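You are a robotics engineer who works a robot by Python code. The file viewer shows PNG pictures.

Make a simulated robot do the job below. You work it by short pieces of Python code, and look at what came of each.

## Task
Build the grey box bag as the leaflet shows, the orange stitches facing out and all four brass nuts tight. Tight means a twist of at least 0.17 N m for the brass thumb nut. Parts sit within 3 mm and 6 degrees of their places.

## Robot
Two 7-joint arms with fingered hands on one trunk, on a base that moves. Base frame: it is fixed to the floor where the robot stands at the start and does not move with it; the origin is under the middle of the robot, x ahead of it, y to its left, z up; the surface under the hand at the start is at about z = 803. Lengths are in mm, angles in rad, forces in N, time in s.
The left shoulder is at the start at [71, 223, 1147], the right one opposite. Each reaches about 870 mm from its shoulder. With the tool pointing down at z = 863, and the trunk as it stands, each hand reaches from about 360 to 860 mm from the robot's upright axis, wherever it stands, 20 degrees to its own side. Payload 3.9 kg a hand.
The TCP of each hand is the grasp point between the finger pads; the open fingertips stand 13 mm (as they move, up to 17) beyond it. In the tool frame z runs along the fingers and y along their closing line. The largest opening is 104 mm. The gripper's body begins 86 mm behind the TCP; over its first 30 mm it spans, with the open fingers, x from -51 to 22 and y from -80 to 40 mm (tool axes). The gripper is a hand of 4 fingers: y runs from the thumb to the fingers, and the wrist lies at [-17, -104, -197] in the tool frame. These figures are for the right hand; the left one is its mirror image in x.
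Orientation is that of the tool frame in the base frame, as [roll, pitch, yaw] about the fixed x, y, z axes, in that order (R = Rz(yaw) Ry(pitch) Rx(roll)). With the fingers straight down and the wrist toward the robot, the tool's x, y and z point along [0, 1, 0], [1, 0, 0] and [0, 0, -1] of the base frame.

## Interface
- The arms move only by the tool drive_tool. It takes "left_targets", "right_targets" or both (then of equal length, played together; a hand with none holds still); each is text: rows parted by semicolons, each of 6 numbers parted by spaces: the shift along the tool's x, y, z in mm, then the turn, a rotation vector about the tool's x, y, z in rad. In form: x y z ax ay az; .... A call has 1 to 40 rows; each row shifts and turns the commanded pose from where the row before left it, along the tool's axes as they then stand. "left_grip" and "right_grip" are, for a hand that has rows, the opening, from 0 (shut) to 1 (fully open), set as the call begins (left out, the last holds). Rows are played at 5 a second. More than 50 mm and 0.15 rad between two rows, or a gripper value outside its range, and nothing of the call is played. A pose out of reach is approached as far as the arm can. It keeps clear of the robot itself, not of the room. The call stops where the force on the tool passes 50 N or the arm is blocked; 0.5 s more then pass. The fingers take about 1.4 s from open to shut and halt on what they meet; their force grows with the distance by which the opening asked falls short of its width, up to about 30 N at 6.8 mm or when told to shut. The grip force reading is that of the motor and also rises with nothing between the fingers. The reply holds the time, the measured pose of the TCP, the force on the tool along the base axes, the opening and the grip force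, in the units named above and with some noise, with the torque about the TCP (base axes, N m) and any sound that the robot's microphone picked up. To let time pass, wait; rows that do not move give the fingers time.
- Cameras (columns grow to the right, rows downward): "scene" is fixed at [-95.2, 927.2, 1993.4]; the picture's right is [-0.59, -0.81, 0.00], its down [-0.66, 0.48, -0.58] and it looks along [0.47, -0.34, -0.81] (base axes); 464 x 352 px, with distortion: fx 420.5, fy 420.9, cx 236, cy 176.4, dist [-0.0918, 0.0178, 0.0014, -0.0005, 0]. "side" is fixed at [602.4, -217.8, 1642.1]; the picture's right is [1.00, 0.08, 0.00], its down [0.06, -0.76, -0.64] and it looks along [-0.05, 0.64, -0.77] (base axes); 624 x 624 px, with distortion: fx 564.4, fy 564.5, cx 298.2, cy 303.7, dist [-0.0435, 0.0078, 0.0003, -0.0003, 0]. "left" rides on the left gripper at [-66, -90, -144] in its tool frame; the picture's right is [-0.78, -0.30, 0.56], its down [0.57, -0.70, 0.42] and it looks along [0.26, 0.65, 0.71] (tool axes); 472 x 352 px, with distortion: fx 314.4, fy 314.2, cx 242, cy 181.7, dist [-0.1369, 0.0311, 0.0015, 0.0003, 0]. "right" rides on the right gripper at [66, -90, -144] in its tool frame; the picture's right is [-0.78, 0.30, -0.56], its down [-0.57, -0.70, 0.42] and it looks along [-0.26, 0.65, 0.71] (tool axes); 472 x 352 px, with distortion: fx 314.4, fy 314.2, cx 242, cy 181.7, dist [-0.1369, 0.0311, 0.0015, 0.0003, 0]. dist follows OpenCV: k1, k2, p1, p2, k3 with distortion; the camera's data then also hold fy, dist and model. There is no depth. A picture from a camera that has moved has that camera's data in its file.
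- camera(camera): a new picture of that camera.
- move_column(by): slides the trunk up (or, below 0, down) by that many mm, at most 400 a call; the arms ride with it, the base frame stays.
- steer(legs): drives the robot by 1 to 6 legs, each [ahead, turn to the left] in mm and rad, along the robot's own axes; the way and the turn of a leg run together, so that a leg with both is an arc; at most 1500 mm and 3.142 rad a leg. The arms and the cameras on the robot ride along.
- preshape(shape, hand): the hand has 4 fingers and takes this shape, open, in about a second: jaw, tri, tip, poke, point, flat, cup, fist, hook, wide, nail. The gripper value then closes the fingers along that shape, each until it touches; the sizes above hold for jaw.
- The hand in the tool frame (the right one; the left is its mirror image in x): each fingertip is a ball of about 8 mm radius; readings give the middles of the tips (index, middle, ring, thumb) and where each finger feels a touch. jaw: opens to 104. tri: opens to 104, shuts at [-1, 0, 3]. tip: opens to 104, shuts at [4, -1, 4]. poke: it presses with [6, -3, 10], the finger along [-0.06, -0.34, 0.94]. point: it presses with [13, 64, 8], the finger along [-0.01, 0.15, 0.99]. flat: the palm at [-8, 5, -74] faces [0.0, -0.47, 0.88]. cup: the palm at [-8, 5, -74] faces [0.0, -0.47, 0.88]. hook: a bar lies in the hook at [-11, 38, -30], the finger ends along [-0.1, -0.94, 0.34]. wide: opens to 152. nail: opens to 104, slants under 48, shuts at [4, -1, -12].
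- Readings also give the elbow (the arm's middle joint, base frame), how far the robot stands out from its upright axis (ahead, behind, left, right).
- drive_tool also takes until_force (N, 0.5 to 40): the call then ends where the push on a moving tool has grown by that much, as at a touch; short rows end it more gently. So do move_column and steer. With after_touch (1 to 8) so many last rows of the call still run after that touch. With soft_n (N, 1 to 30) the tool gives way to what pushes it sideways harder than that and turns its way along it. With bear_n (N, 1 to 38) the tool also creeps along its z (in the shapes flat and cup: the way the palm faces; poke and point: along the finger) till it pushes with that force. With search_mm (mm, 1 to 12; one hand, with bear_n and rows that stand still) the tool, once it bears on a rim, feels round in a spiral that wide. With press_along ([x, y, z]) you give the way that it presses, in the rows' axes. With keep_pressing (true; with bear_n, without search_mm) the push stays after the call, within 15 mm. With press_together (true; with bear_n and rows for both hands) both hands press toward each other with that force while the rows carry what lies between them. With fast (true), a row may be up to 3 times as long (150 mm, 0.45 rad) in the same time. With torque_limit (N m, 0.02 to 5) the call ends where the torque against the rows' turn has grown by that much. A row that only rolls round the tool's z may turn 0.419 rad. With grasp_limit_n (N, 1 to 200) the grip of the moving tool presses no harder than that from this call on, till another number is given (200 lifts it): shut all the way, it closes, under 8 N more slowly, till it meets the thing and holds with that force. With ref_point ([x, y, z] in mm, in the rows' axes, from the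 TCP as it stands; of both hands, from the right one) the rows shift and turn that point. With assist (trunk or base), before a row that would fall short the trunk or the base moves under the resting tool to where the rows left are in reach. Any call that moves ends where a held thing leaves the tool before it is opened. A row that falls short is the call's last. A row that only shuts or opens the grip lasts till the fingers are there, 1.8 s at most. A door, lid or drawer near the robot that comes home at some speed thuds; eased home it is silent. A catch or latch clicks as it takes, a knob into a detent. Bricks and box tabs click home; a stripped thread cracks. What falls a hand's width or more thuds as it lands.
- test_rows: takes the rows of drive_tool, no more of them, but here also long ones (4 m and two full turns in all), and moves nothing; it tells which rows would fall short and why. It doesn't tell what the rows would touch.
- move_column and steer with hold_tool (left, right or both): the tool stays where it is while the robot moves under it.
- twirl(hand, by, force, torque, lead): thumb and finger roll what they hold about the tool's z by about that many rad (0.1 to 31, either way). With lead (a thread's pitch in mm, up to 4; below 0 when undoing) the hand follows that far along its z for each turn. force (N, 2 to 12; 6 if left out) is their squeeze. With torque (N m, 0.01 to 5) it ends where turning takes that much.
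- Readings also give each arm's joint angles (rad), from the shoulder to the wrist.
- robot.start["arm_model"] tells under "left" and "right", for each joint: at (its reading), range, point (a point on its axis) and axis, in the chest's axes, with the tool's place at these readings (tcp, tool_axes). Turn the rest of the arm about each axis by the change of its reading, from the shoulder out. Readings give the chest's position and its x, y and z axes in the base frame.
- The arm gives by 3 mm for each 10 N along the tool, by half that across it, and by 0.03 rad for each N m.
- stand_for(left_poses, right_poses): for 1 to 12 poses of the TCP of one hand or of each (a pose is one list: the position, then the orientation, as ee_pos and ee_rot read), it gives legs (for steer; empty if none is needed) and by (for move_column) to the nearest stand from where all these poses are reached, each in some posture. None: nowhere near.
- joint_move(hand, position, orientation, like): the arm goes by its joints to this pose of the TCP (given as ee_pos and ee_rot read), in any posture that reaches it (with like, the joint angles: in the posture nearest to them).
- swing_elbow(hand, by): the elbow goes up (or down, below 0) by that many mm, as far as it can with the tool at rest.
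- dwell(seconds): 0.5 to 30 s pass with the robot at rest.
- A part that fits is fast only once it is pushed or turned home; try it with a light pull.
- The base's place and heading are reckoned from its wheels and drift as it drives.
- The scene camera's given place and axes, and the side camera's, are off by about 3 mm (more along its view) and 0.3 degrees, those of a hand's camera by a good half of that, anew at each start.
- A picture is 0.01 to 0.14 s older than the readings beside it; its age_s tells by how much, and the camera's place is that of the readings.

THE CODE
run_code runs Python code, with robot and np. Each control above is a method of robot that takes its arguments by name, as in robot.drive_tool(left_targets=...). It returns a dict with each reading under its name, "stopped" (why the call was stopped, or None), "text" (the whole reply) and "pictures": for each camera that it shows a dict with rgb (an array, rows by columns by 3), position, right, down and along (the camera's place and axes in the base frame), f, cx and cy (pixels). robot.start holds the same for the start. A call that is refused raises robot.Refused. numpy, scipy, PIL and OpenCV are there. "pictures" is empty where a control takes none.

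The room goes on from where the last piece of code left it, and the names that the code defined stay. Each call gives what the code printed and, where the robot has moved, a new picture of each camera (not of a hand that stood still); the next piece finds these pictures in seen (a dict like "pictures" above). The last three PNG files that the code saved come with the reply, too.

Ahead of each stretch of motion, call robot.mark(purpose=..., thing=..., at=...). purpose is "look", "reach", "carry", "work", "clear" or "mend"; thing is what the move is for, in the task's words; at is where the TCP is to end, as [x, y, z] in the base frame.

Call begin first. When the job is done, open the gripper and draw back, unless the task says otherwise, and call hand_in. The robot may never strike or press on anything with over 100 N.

Request:
begin()

```text
The code runs in /workdir/runs/start0.
time: 0.0
left_ee_pos: [398.4, 457.3, 1115.9]
left_ee_rot: [3.14, 0.0, 1.571]
left_contact_force: [0.6, -0.3, -0.1]
left_moment: [-0.04, -0.02, 0.0]
left_width: 103.9
left_grasp_force: 0.1
left_shape: jaw
left_fingertips: [[-12.0, 59.2, 2.6], [11.2, 59.8, 4.3], [35.5, 60.0, -1.0], [-0.3, -59.9, 1.2]]
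left_joint angles: [0.072, 1.009, 0.803, 2.274, 1.278, -1.974, 0.293]
left_elbow: [105.7, 479.3, 1014.9]
right_ee_pos: [604.4, 48.5, 1137.2]
right_ee_rot: [-3.141, -0.001, 1.57]
right_contact_force: [-0.4, -0.3, 0.0]
right_moment: [0.0, -0.01, 0.01]
right_width: 103.7
right_grasp_force: 0.1
right_shape: jaw
right_fingertips: [[12.4, 59.4, 2.9], [-10.5, 59.9, 4.2], [-35.3, 59.5, 0.2], [0.1, -60.1, 1.1]]
right_joint angles: [1.801, 0.682, -1.161, 1.312, -1.862, 1.504, -2.135]
right_elbow: [357.6, -271.3, 1267.5]
trunk travel left (down, up): [-600.0, 340.0]
robot x, y, heading: [3.1, -0.6, 0.002]
stands out: [682.0, 235.0, 551.0, 342.0]
chest position: [-0.6, 0.2, 1147.4]
chest axes: [[1.0, 0.0, -0.0002], [0.0, 1.0, -0.0002], [0.0002, 0.0002, 1.0]]
at 0 s; pictures: scene, right, left, side
```

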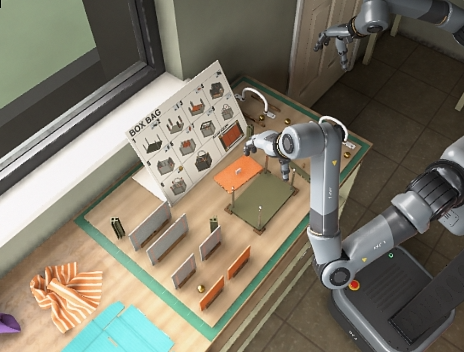

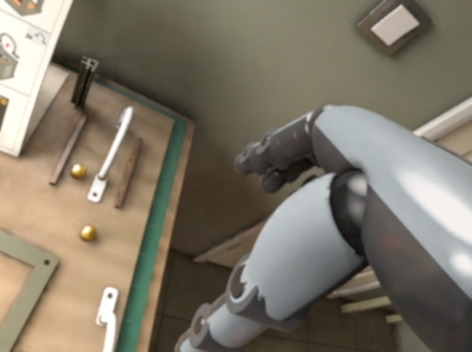

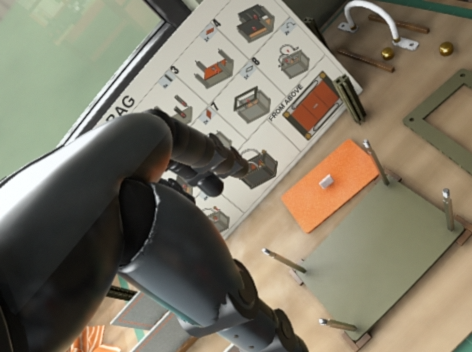

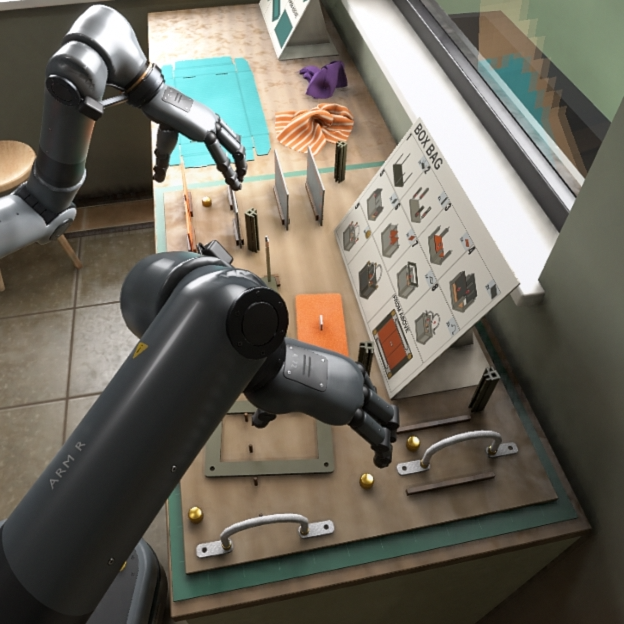

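```python
import cv2, os
from PIL import Image
print(robot.start.keys())
P=robot.start['pictures']
for k,v in P.items():
    print(k,{a:(b if a!='rgb' else b.shape) for a,b in v.items()})
def save(img,name,box=None,s=3):
    if box: img=img[box[1]:box[3],box[0]:box[2]]
    Image.fromarray(cv2.resize(img,None,fx=s,fy=s,interpolation=cv2.INTER_CUBIC)).save(name)
save(P['scene']['rgb'],'a.png',(100,50,380,330),4)
save(P['side']['rgb'],'b.png',(320,100,540,420),4)
save(P['left']['rgb'],'c.png',(100,0,472,352),3)
print(robot.start['arm_model'])
```

```text
dict_keys(['stopped', 'text', 'time', 'left_ee_pos', 'left_ee_rot', 'left_contact_force', 'left_moment', 'left_width', 'left_grasp_force', 'left_shape', 'left_fingertips', 'left_joint angles', 'left_elbow', 'right_ee_pos', 'right_ee_rot', 'right_contact_force', 'right_moment', 'right_width', 'right_grasp_force', 'right_shape', 'right_fingertips', 'right_joint angles', 'right_elbow', 'trunk travel left (down, up)', 'robot x, y, heading', 'stands out', 'chest position', 'chest axes', 'pictures', 'arm_model'])
scene {'position': array([ -95.2,  927.2, 1993.4]), 'right': array([-0.5862, -0.8102,  0.    ]), 'down': array([-0.6595,  0.4772, -0.5808]), 'along': array([ 0.4705, -0.3405, -0.8141]), 'f': 420.5, 'cx': 236.0, 'cy': 176.4, 'fy': 420.9, 'dist': array([-0.0918,  0.0178,  0.0014, -0.0005,  0.    ]), 'model': 'radial', 'age_s': 0.097, 'rgb': (352, 464, 3)}
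right {'position': array([ 513.8,  113.8, 1281.7]), 'right': array([ 0.2985, -0.7764,  0.5551]), 'down': array([-0.7009, -0.5731, -0.4246]), 'along': array([ 0.6478, -0.2623, -0.7152]), 'f': 314.4, 'cx': 242.0, 'cy': 181.7, 'fy': 314.2, 'dist': array([-0.1369,  0.0311,  0.0015,  0.0003,  0.    ]), 'model': 'radial', 'age_s': 0.102, 'rgb': (352, 472, 3)}
left {'position': array([ 309.3,  390.5, 1259.5]), 'right': array([-0.2975, -0.7761, -0.556 ]), 'down': array([-0.7005,  0.5731, -0.4252]), 'along': array([ 0.6487,  0.2631, -0.7142]), 'f': 314.4, 'cx': 242.0, 'cy': 181.7, 'fy': 314.2, 'dist': array([-0.1369,  0.0311,  0.0015,  0.0003,  0.    ]), 'model': 'radial', 'age_s': 0.079, 'rgb': (352, 472, 3)}
side {'position': array([ 602.4, -217.8, 1642.1]), 'right': array([0.9968, 0.0794, 0.    ]), 'down': array([ 0.0609, -0.7645, -0.6417]), 'along': array([-0.0509,  0.6397, -0.7669]), 'f': 564.4, 'cx': 298.2, 'cy': 303.7, 'fy': 564.5, 'dist': array([-0.0435,  0.0078,  0.0003, -0.0003,  0.    ]), 'model': 'radial', 'age_s': 0.083, 'rgb': (624, 624, 3)}
{'left': {'at': [0.07121, 1.00863, 0.80338, 2.27416, 1.27741, -1.97344, 0.29287], 'range': [[-1.15192, 2.96706], [-0.40143, 2.56563], [-2.56563, 2.56563], [0.03491, 2.51327], [-2.86234, 2.86234], [-2.00713, 2.00713], [-3.00197, 3.00197]], 'point': [[69.8, 153.4, 0.1], [71.3, 222.9, 0.2], [76.0, 296.2, -45.9], [106.5, 478.4, -133.9], [171.5, 475.8, -41.4], [294.1, 473.2, 164.7], [327.2, 473.2, 120.8]], 'axis': [[0.0001, -0.9553, -0.2957], [0.9975, -0.021, 0.0681], [-0.0541, -0.8456, 0.531], [0.7501, -0.3854, -0.5374], [-0.4677, 0.2653, -0.8431], [-0.2306, -0.9575, -0.1734], [-0.6017, 0.0003, 0.7987]], 'slides': [False, False, False, False, False, False, False], 'tcp': [398.5, 456.4, -31.8], 'tool_axes': [[-0.0001, 1.0, -0.0004],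 [1.0, 0.0001, -0.0001], [-0.0001, -0.0004, -1.0]]}, 'right': {'at': [1.80118, 0.6833, -1.16099, 1.31214, -1.86157, 1.50395, -2.13454], 'range': [[-1.15192, 2.96706], [-0.40143, 2.56563], [-2.56563, 2.56563], [0.03491, 2.51327], [-2.86234, 2.86234], [-2.00713, 2.00713], [-3.00197, 3.00197]], 'point': [[69.8, -153.7, 0.1], [89.8, -215.8, 24.2], [168.1, -241.3, 51.3], [358.1, -272.7, 120.4], [433.1, -196.4, 157.2], [499.5, 31.9, 187.9], [532.6, 31.9, 144.0]], 'axis': [[-0.0001, -0.9554, 0.2954], [0.2284, -0.2876, -0.9301], [0.9029, -0.2947, 0.3129], [-0.3546, -0.0994, 0.9297], [0.4658, 0.8434, 0.2678], [-0.6751, 0.5344, -0.5086], [0.6019, 0.0003, -0.7986]], 'slides': [False, False, False, False, False, False, False], 'tcp': [604.0, 48.8, -8.6], 'tool_axes': [[-0.0001, 1.0, 0.0003], [1.0, 0.0001, 0.0001], [0.0001, 0.0003, -1.0]]}}
at 0 s; pictures: a.png, b.png, c.png
```

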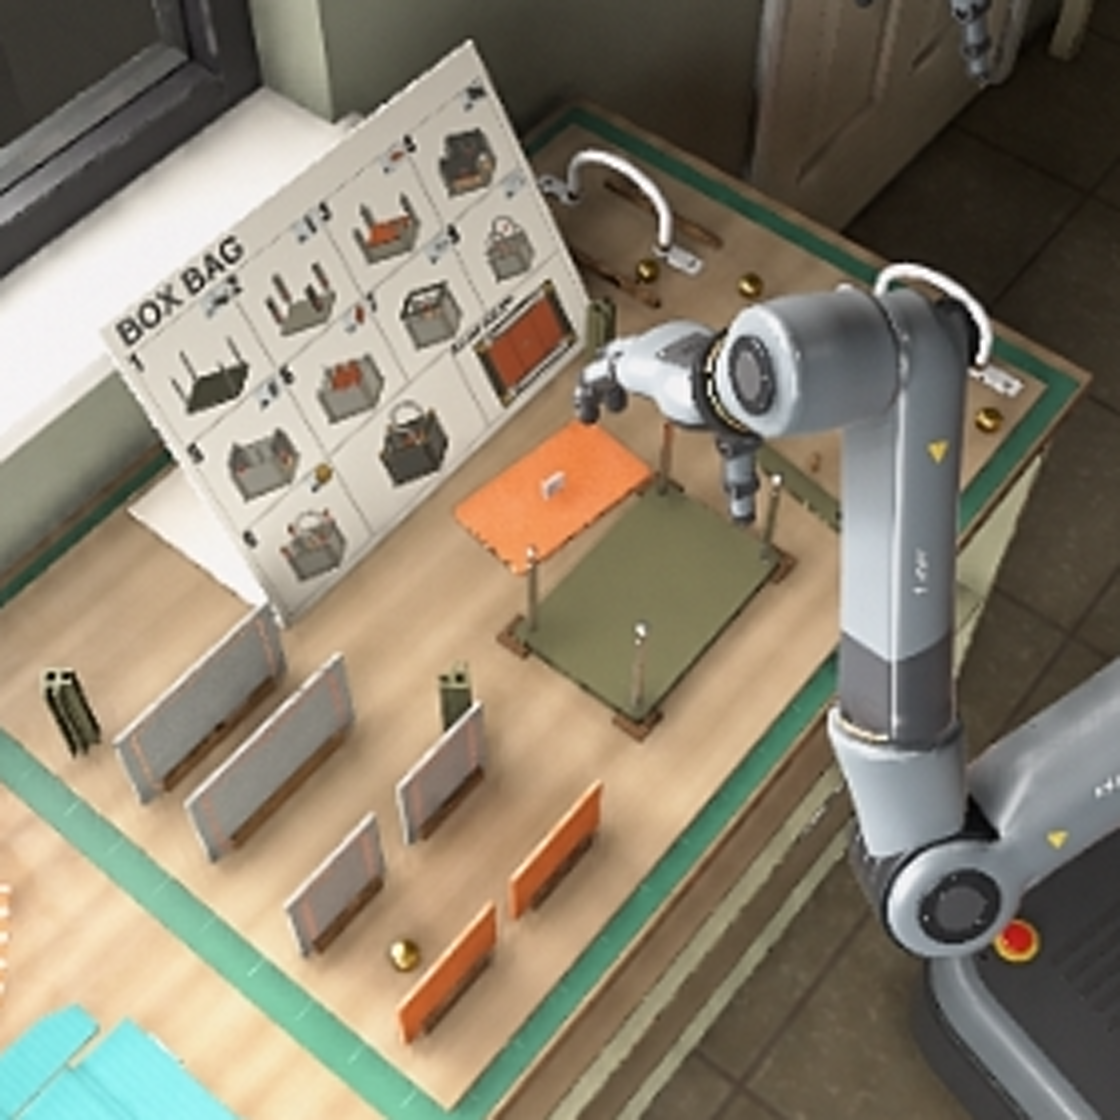

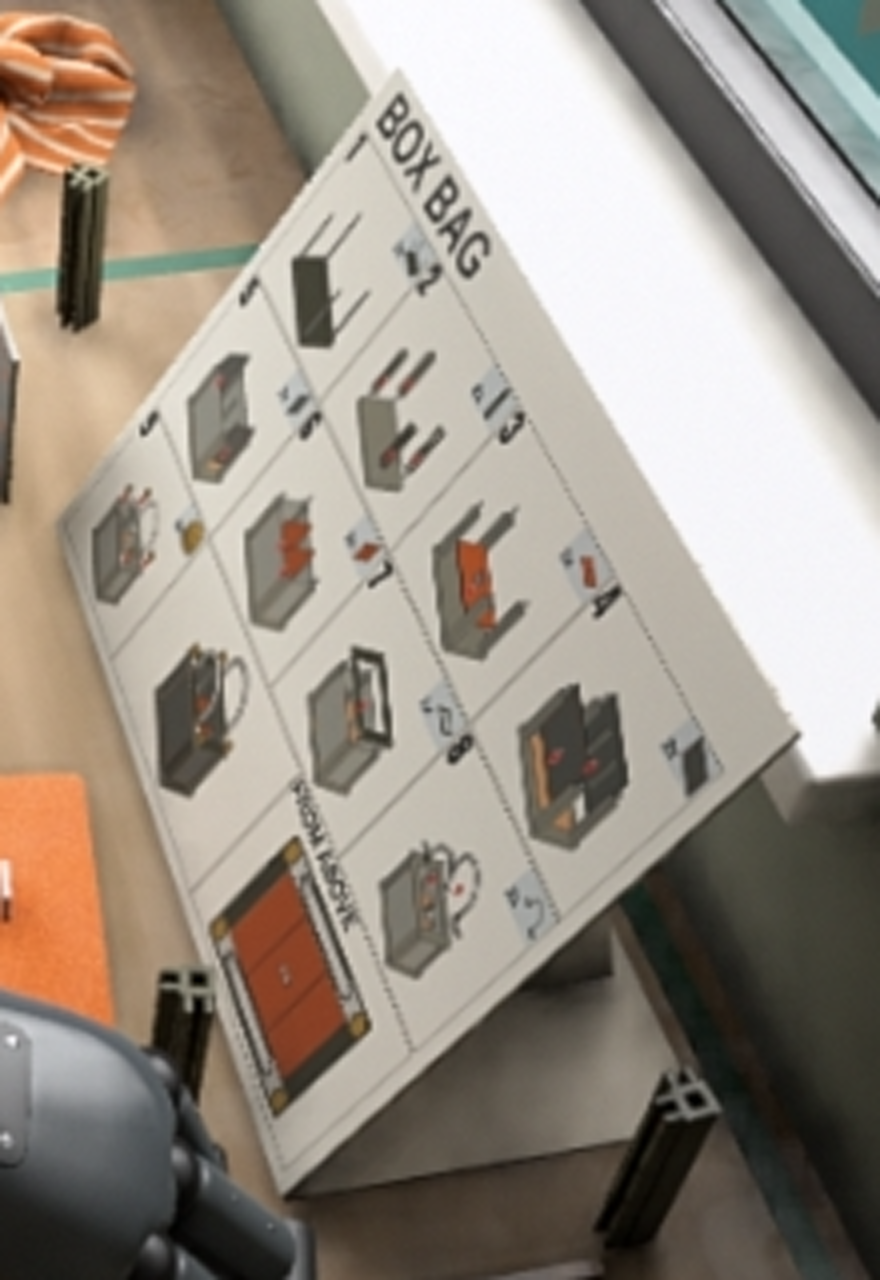

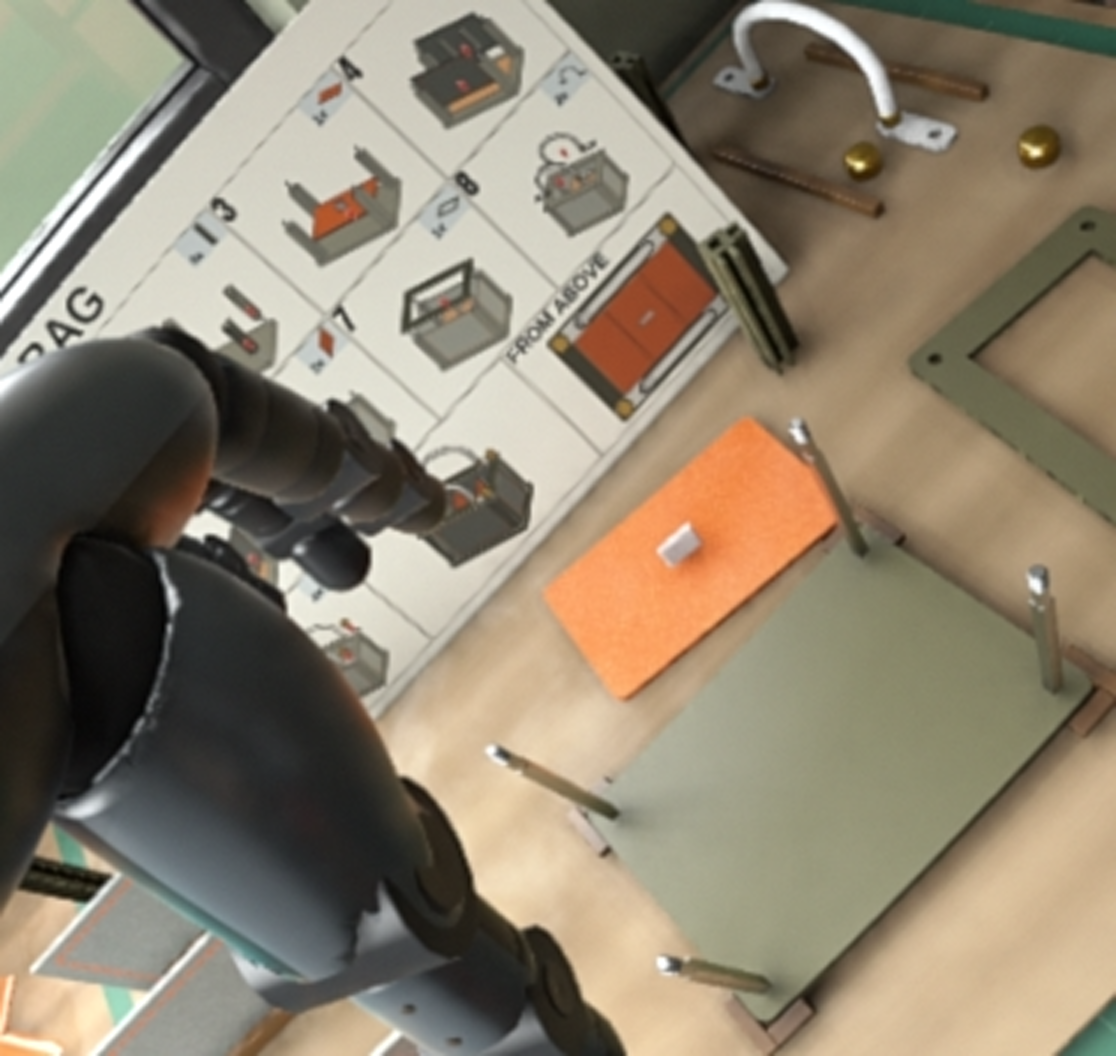

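```python
from scipy.spatial.transform import Rotation as Rot
def grab(cam,n=8):
    fr=[];last=None
    for i in range(n):
        last=robot.camera(camera=cam)['pictures'][cam]; fr.append(last['rgb'].astype(np.float32))
    d=dict(last); d['rgb']=np.clip(np.mean(fr,0),0,255).astype(np.uint8); d['rgbf']=np.mean(fr,0); return d
def KD(c): return np.array([[c['f'],0,c['cx']],[0,c['fy'],c['cy']],[0,0,1.]]),np.array(c['dist'],float)
def RC(c): return np.array([c['right'],c['down'],c['along']],float)
def proj(c,X):
    X=np.asarray(X,float); sh=X.shape[:-1]; X=X.reshape(-1,3)
    q=(X-c['position'])@RC(c).T; x=q[:,0]/q[:,2]; y=q[:,1]/q[:,2]
    k1,k2,p1,p2,k3=c['dist']; r2=x*x+y*y; g=1+k1*r2+k2*r2*r2+k3*r2**3
    xd=x*g+2*p1*x*y+p2*(r2+2*x*x); yd=y*g+p1*(r2+2*y*y)+2*p2*x*y
    return np.stack([c['f']*xd+c['cx'],c['fy']*yd+c['cy']],-1).reshape(sh+(2,))
def ray(c,uv):
    K,D=KD(c); p=cv2.undistortPointsIter(np.array(uv,float).reshape(-1,1,2),K,D,None,None,(3,50,1e-9)).reshape(-1,2)
    d=np.c_[p,np.ones(len(p))]@RC(c); d/=np.linalg.norm(d,axis=1)[:,None]
    return d[0] if np.ndim(uv)==1 else d
def onz(c,uv,z):
    d=ray(c,uv); t=(z-c['position'][2])/d[...,2]; return c['position']+d*np.asarray(t)[...,None]
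def tri(*obs):
    A=np.zeros((3,3));b=np.zeros(3)
    for c,uv in obs:
        d=ray(c,uv);M=np.eye(3)-np.outer(d,d);A+=M;b+=M@c['position']
    X=np.linalg.solve(A,b); return X,[np.round(proj(c,X)-uv,1) for c,uv in obs]
np.set_printoptions(precision=2,suppress=True,linewidth=160)
S0={k:grab(k,12) for k in ['scene','side','left','right']}
print(robot.camera(camera='side')['text'])
sc,sd,lf,rt=[S0[k] for k in ['scene','side','left','right']]
def sp(u,v,box=(100,50),s=4): return np.array([box[0]+(u+.5)/s-.5,box[1]+(v+.5)/s-.5])
cs=[sp(100,330),sp(470,40),None,sp(283,622)]
cd=[sp(398,68,(320,100)),sp(800,735,(320,100)),sp(283,1195,(320,100)),sp(58,525,(320,100))]
TL=tri((sc,cs[0]),(sd,cd[0]));TR=tri((sc,cs[1]),(sd,cd[1]));BL=tri((sc,cs[3]),(sd,cd[3]))
print(TL,TR,BL)
TL,TR,BL=TL[0],TR[0],BL[0]
def rect(c,O,U,V,W,H):
    u,v=np.meshgrid(np.linspace(0,1,W),np.linspace(0,1,H)); X=O+u[...,None]*U+v[...,None]*V
    p=proj(c,X).astype(np.float32); return cv2.remap(c['rgb'],p[...,0],p[...,1],cv2.INTER_CUBIC)
for n,c in zip('abc',(sc,sd,lf)):
    Image.fromarray(rect(c,TL,TR-TL,BL-TL,1400,1100)).save(n+'.png')
```

```text
taken
(array([ 750.43,  714.28, 1078.32]), [array([0.4, 0.4]), array([ 0.7, -0.5])]) (array([ 861.46,  312.81, 1078.  ]), [array([0.1, 0.2]), array([ 0.4, -0.3])]) (array([611.  , 677.46, 821.13]), [array([0.9, 0.7]), array([ 1.4, -0.9])])
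at 0 s; pictures: a.png, b.png, c.png
```

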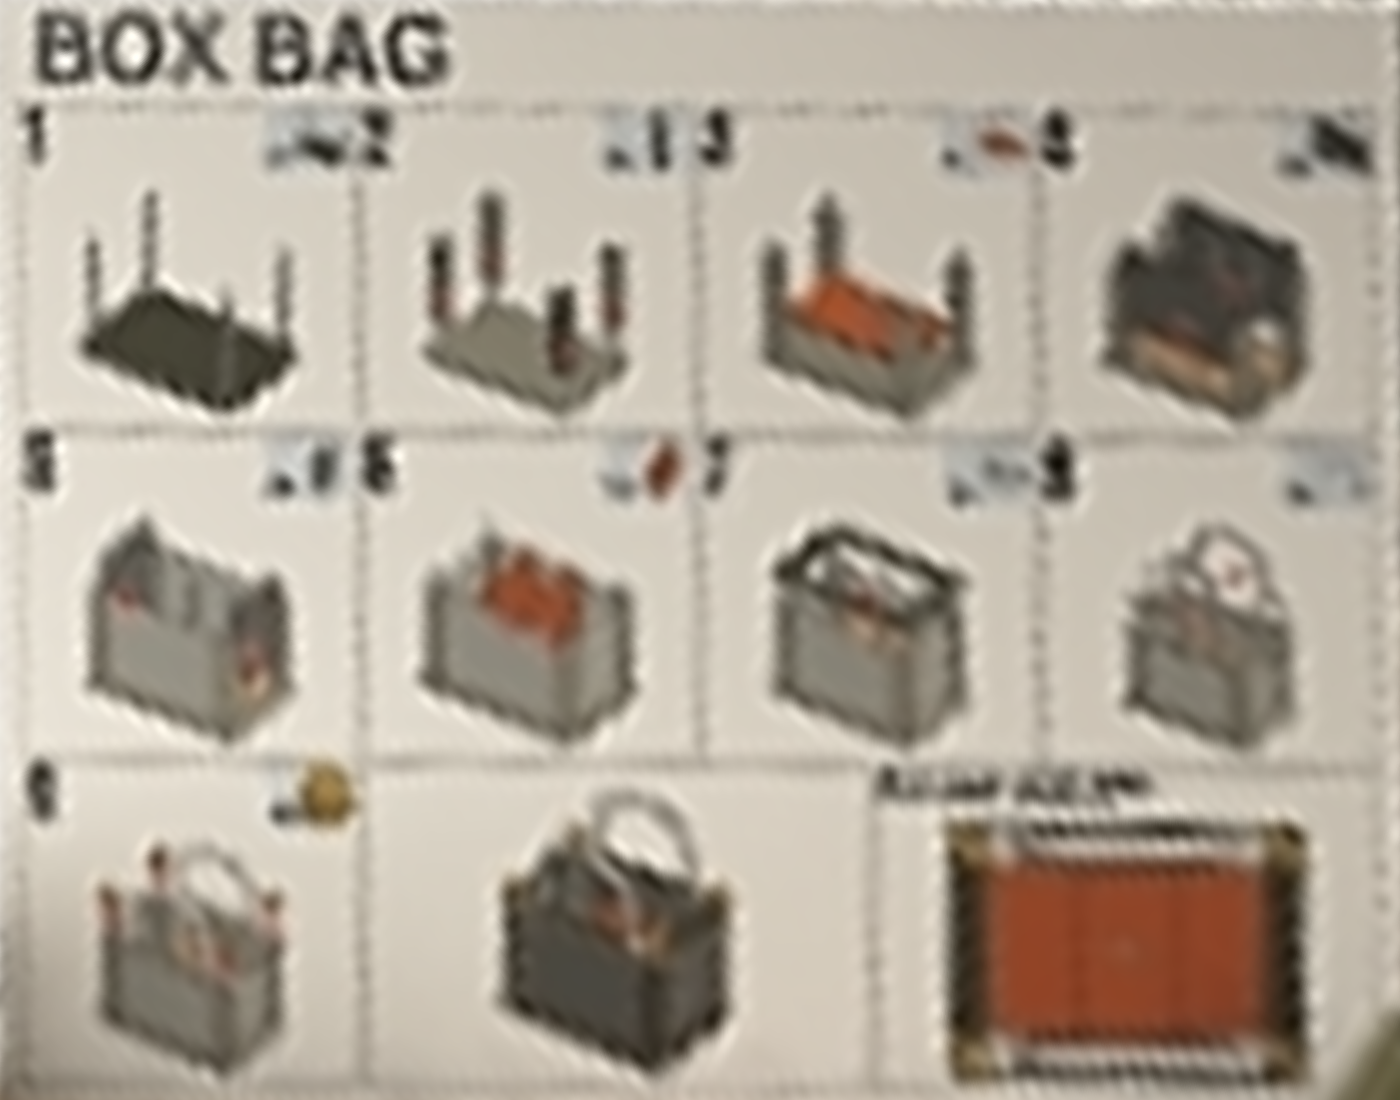

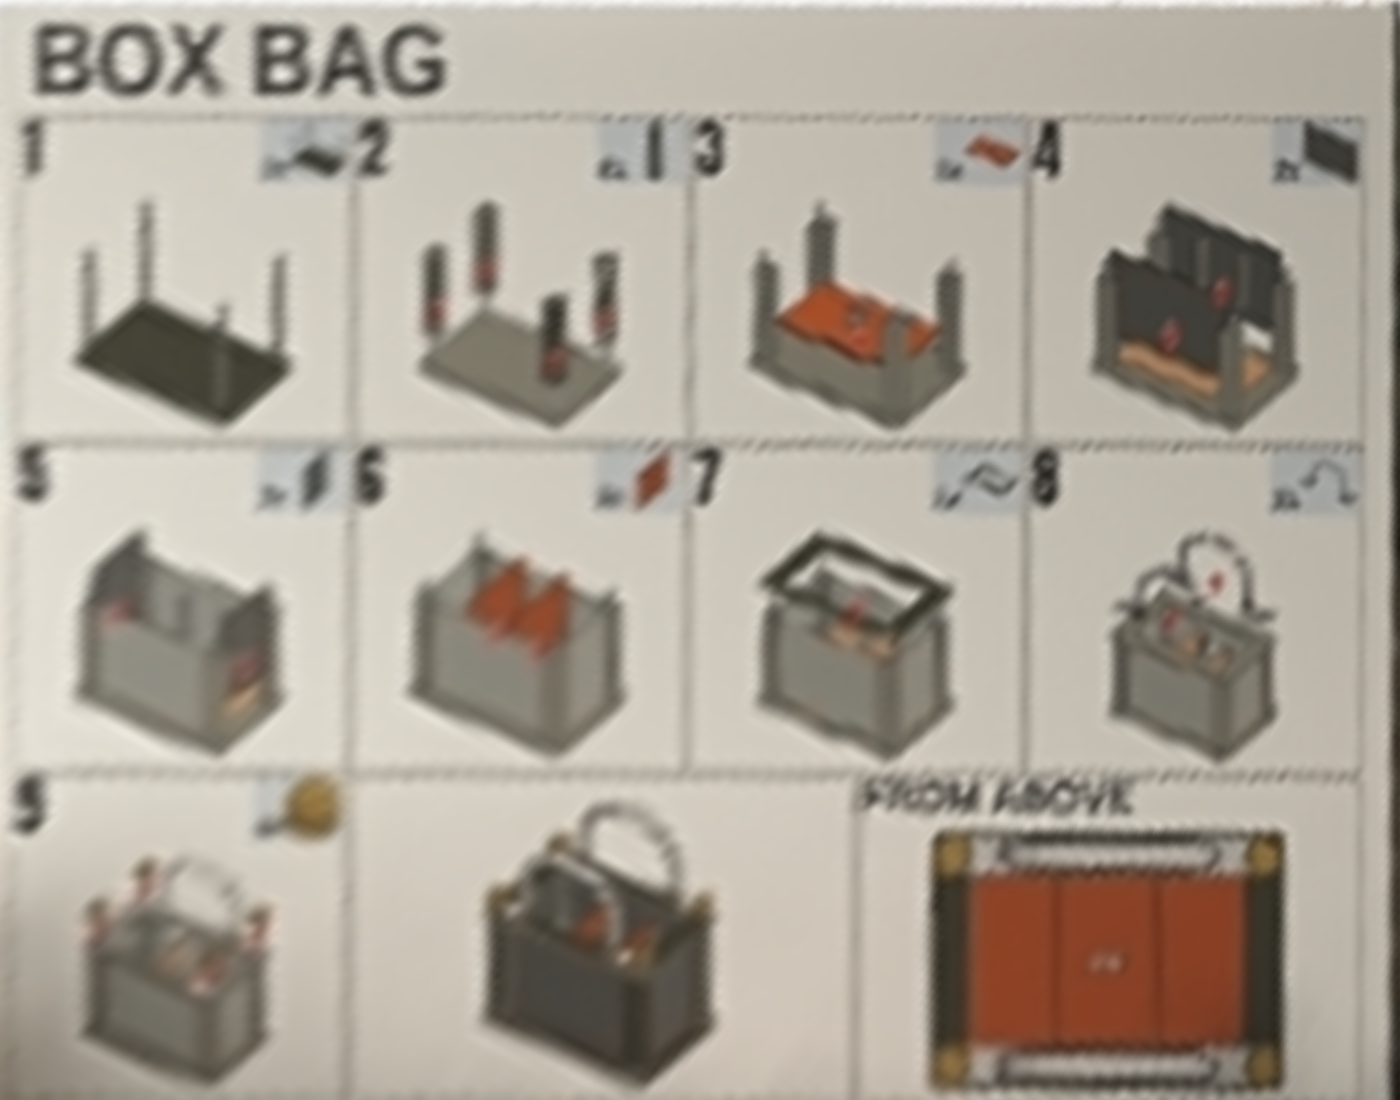

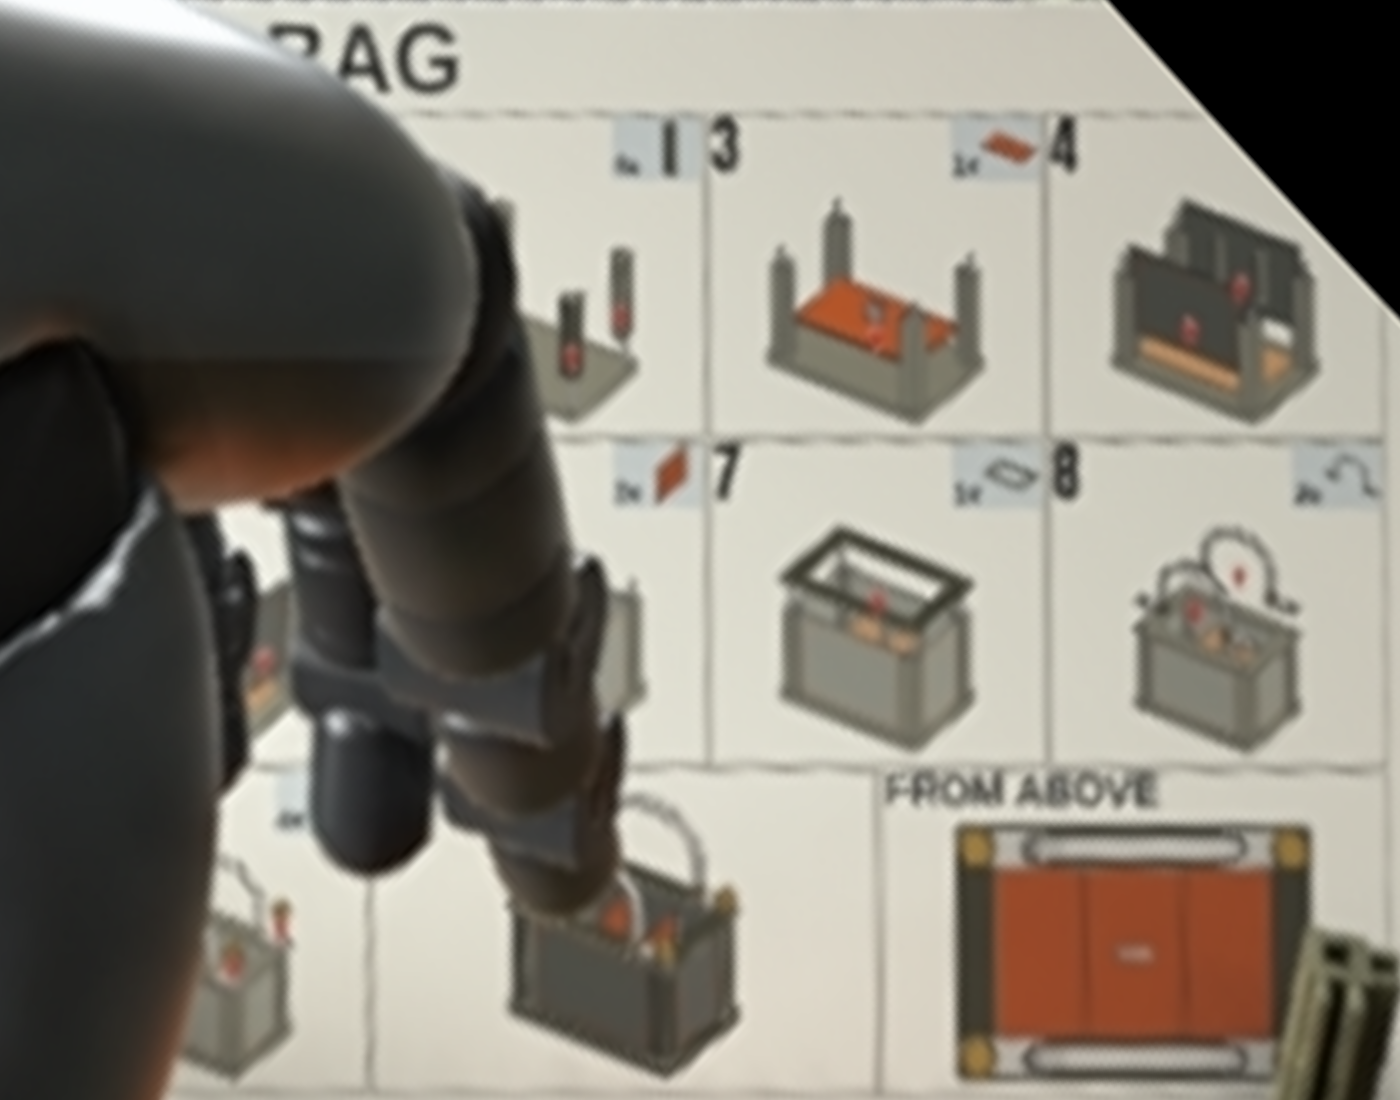

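```python
def crop(c,box,s,name=None,grid=10,pts=None,gamma=1.0):
    img=c['rgb'][box[1]:box[3],box[0]:box[2]]
    if gamma!=1: img=(255*(img/255.)**gamma).astype(np.uint8)
    im=cv2.resize(img,None,fx=s,fy=s,interpolation=cv2.INTER_CUBIC).copy()
    if grid:
        for u in range(-(-box[0]//grid)*grid,box[2],grid):
            x=int((u-box[0]+.5)*s); cv2.line(im,(x,0),(x,8),(255,255,0),1); cv2.putText(im,str(u),(x-12,20),0,.38,(255,255,0),1)
        for v in range(-(-box[1]//grid)*grid,box[3],grid):
            y=int((v-box[1]+.5)*s); cv2.line(im,(0,y),(8,y),(255,255,0),1); cv2.putText(im,str(v),(10,y+4),0,.38,(255,255,0),1)
    if pts is not None:
        for p in proj(c,np.array(pts)).reshape(-1,2):
            cv2.drawMarker(im,(int((p[0]-box[0]+.5)*s),int((p[1]-box[1]+.5)*s)),(255,0,255),cv2.MARKER_CROSS,9,1)
    if name: Image.fromarray(im).save(name)
    return im
crop(sd,(160,130,380,380),5,'a.png')
crop(sd,(170,330,540,580),4,'b.png')
crop(sc,(100,180,310,320),7,'c.png')
```

```text
at 0 s; pictures: a.png, b.png, c.png
```

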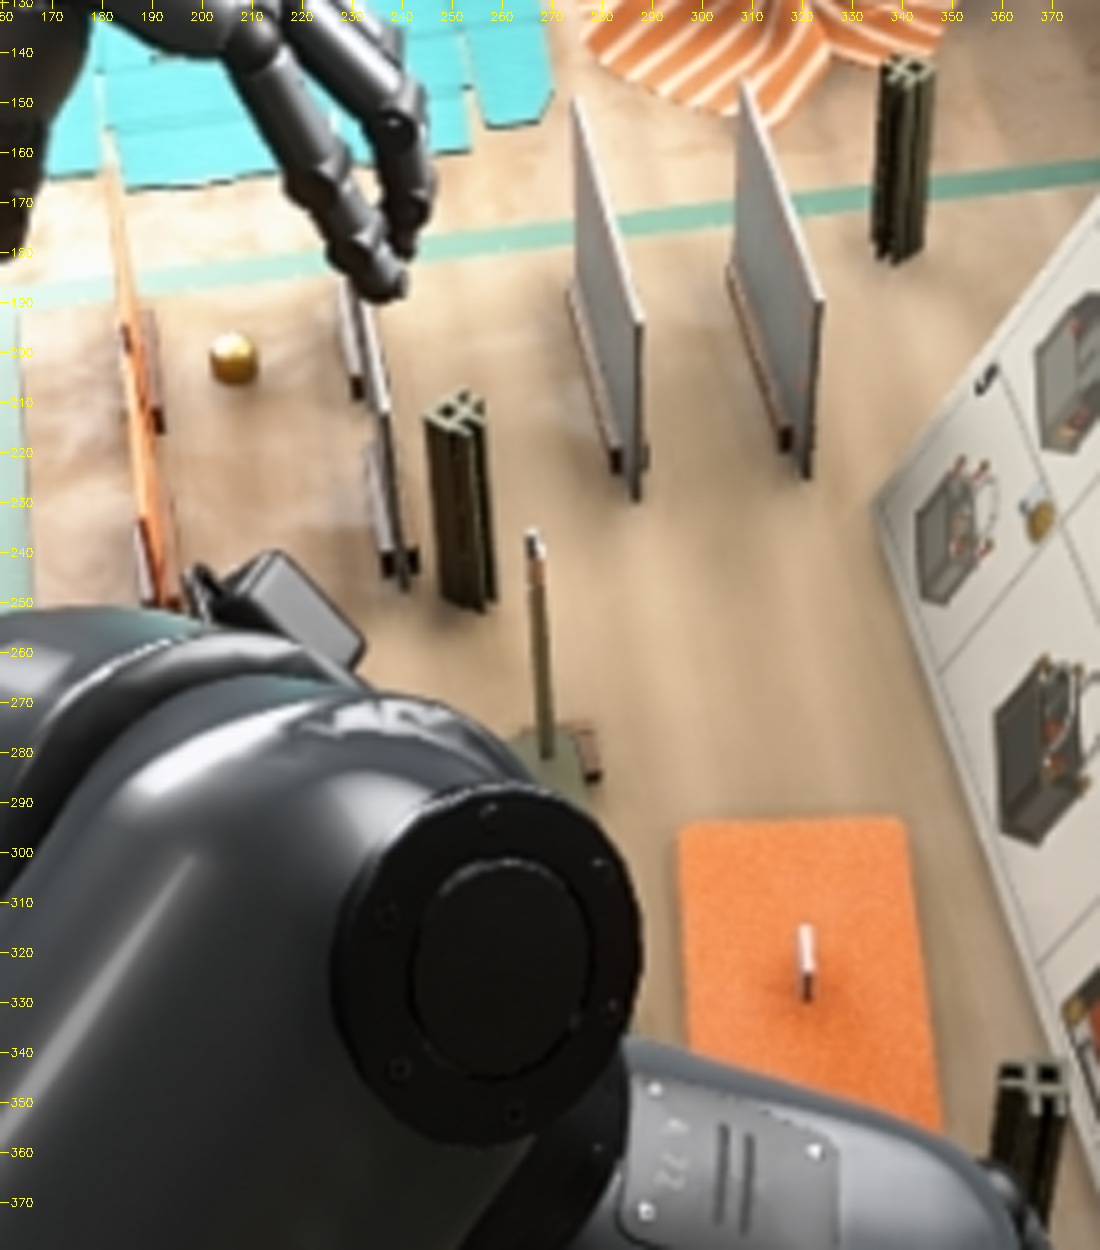

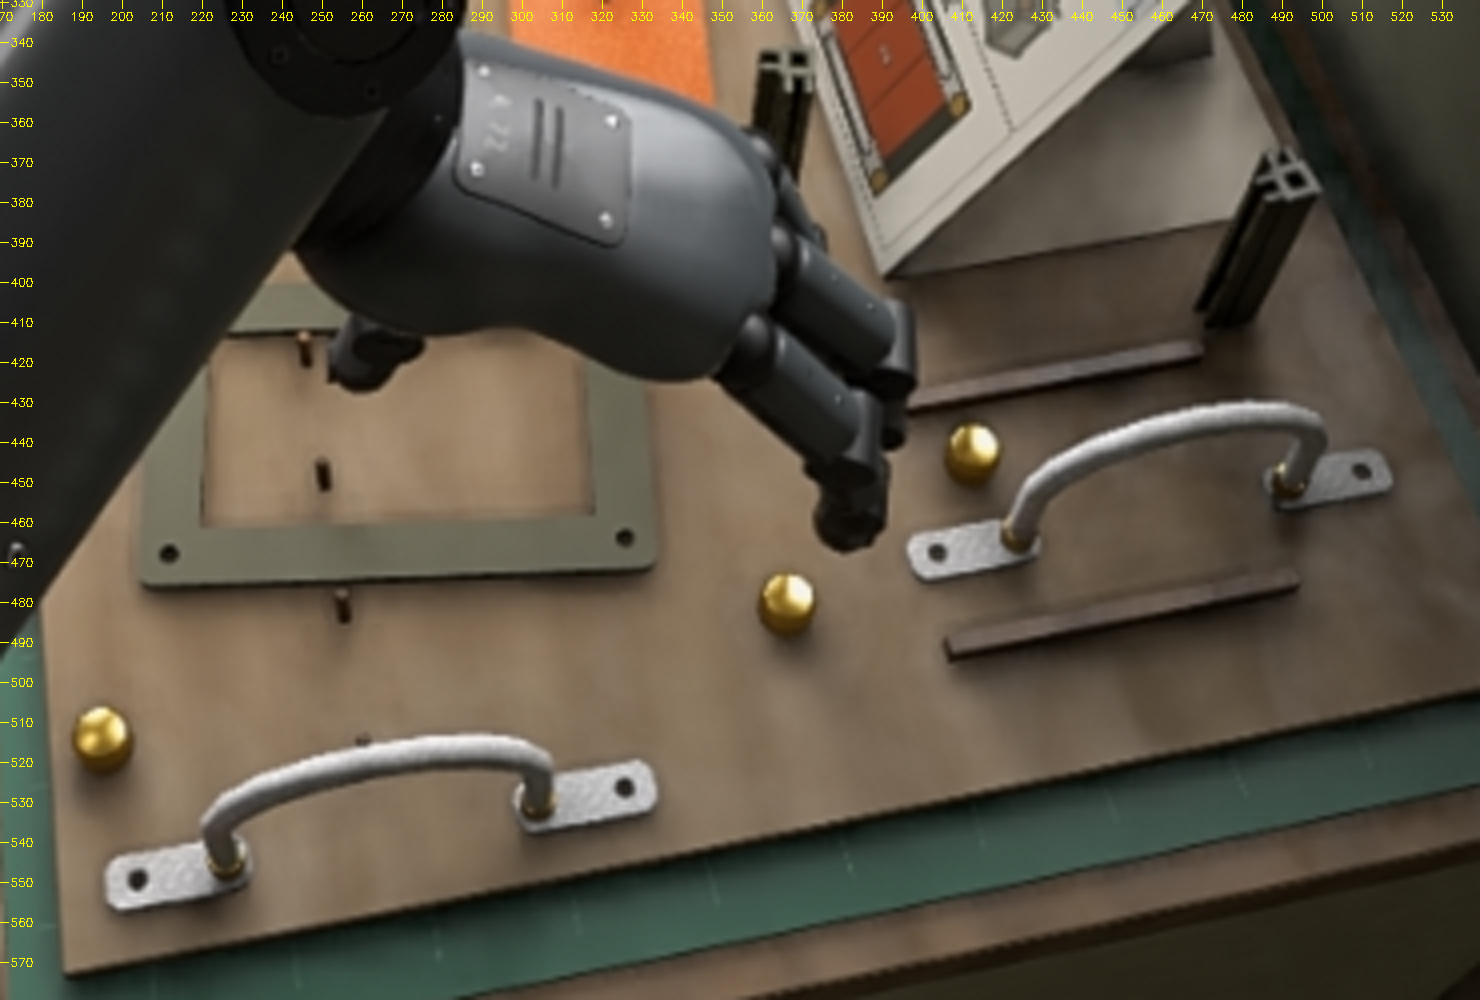

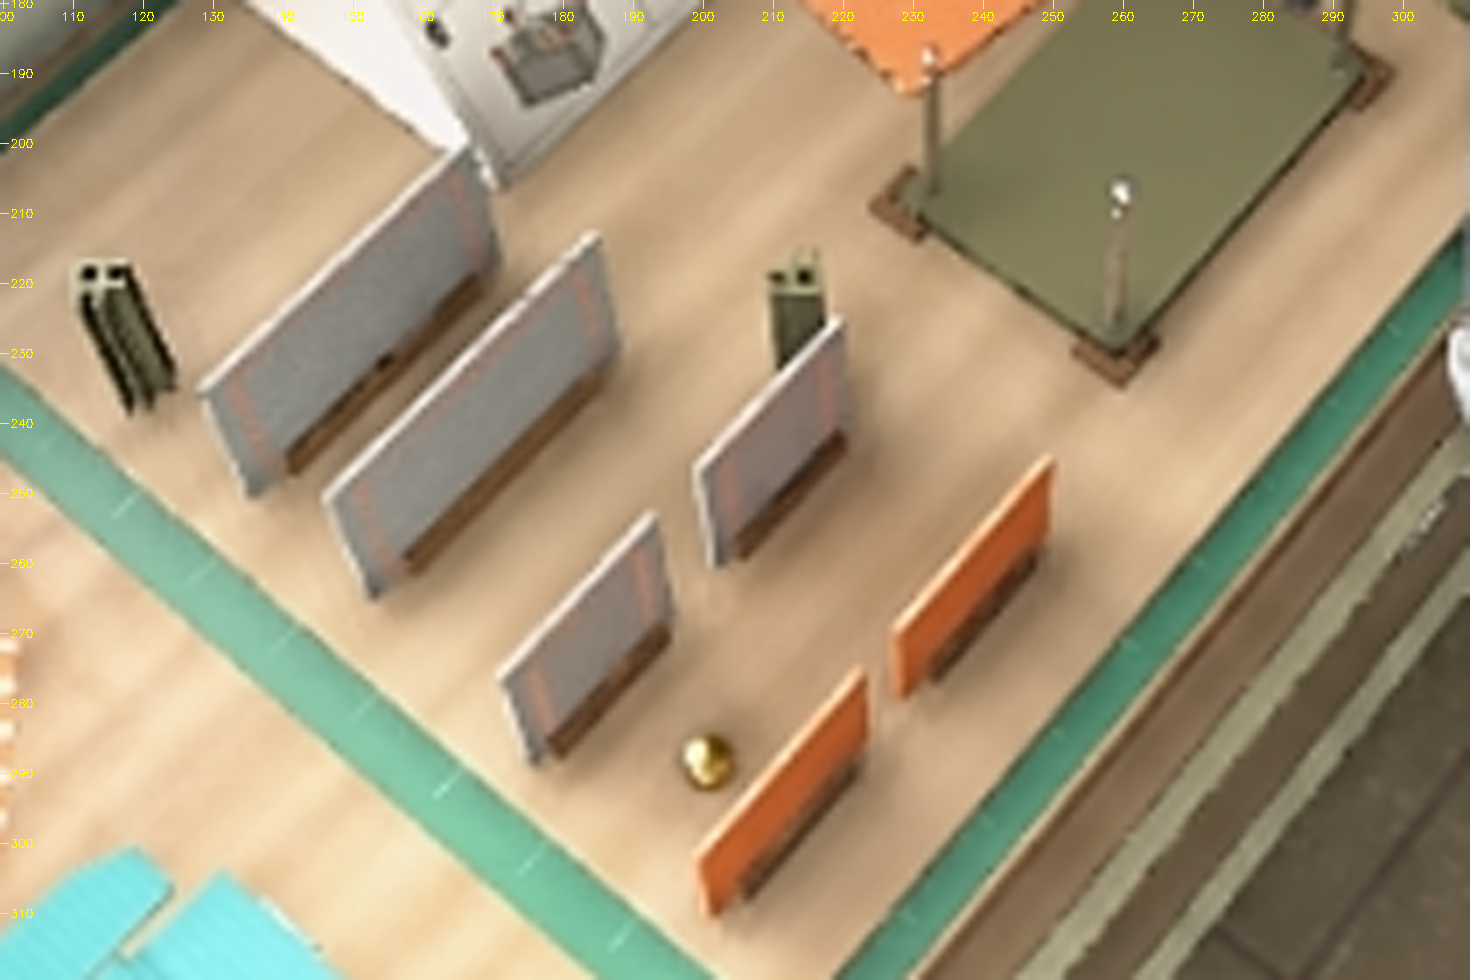

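```python
def ortho(c,cx,cy,z,half,s,gamma=1.0,tick=10,hy=None):
    # view from above: up = +x (ahead), left = +y
    hy=hy or half
    n=int(2*half*s); m=int(2*hy*s)
    yy,xx=np.meshgrid(cy+hy-(np.arange(m)+.5)/s,cx+half-(np.arange(n)+.5)/s)
    X=np.stack([xx,yy,np.full_like(xx,z)],-1); p=proj(c,X).astype(np.float32)
    im=cv2.remap(c['rgb'],p[...,0],p[...,1],cv2.INTER_CUBIC)
    dep=(X-c['position'])@np.array(c['along']); im[dep<10]=0
    if gamma!=1: im=(255*(im/255.)**gamma).astype(np.uint8)
    if tick:
        for x in range(int(np.ceil((cx-half)/tick))*tick,int(cx+half)+1,tick):
            v=int((cx+half-x)*s); cv2.line(im,(0,v),(6,v),(255,255,0),1); cv2.putText(im,str(x),(8,v+4),0,.36,(255,255,0),1)
        for y in range(int(np.ceil((cy-hy)/tick))*tick,int(cy+hy)+1,tick):
            u=int((cy+hy-y)*s); cv2.line(im,(u,0),(u,6),(255,255,0),1); cv2.putText(im,str(y),(u-12,17),0,.36,(255,255,0),1)
    return im
def out(im,name): Image.fromarray(im).save(name)
print(tri((sd,(341,143.5)),(sc,(114.5,219))))
print(tri((sd,(251,212)),(sc,(213,218.5))))
print(tri((sd,(366,346.5)),(lf,(342.5,80))))
print(tri((sd,(491,373)),(rt,(89,64)),(lf,(310,21))))
print('nuts',tri((sd,(206.3,201.3)),(sc,(201,288.5))),tri((sd,(412.6,443)),(lf,(387.3,53)),(rt,(77.5,171))),tri((sd,(366.4,480.5)),(lf,(446,48.5)),(rt,(88,233))))
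out(np.vstack([ortho(sd,560,470,806,280,1.3,tick=50,hy=520),ortho(sc,560,470,806,280,1.3,tick=50,hy=520)]),'a.png')
out(np.vstack([ortho(lf,560,470,806,280,1.3,tick=50,hy=520),ortho(rt,560,470,806,280,1.3,tick=50,hy=520)]),'b.png')
```

```text
(array([612.6 , 857.9 , 915.19]), [array([ 0.3, -0.2]), array([0.2, 0.2])])
(array([444.6 , 618.59, 911.65]), [array([ 0.8, -0.4]), array([0.5, 0.3])])
(array([667.2 , 307.47, 916.1 ]), [array([-0.4,  0.5]), array([-0.7, -0.1])])
(array([854.49, 270.85, 915.28]), [array([-2.9,  1.6]), array([2.2, 1.1]), array([-3.4, -0. ])])
nuts (array([318.94, 751.52, 819.7 ]), [array([ 0.4, -0.2]), array([0.3, 0.2])]) (array([748.13, 194.37, 824.37]), [array([-1.2, -0.3]), array([-1. ,  0.5]), array([1.6, 0.1])]) (array([676.25, 127.64, 823.09]), [array([-1.1, -0. ]), array([-1.3,  0.2]), array([1.1, 0.3])])
at 0 s; pictures: a.png, b.png
```

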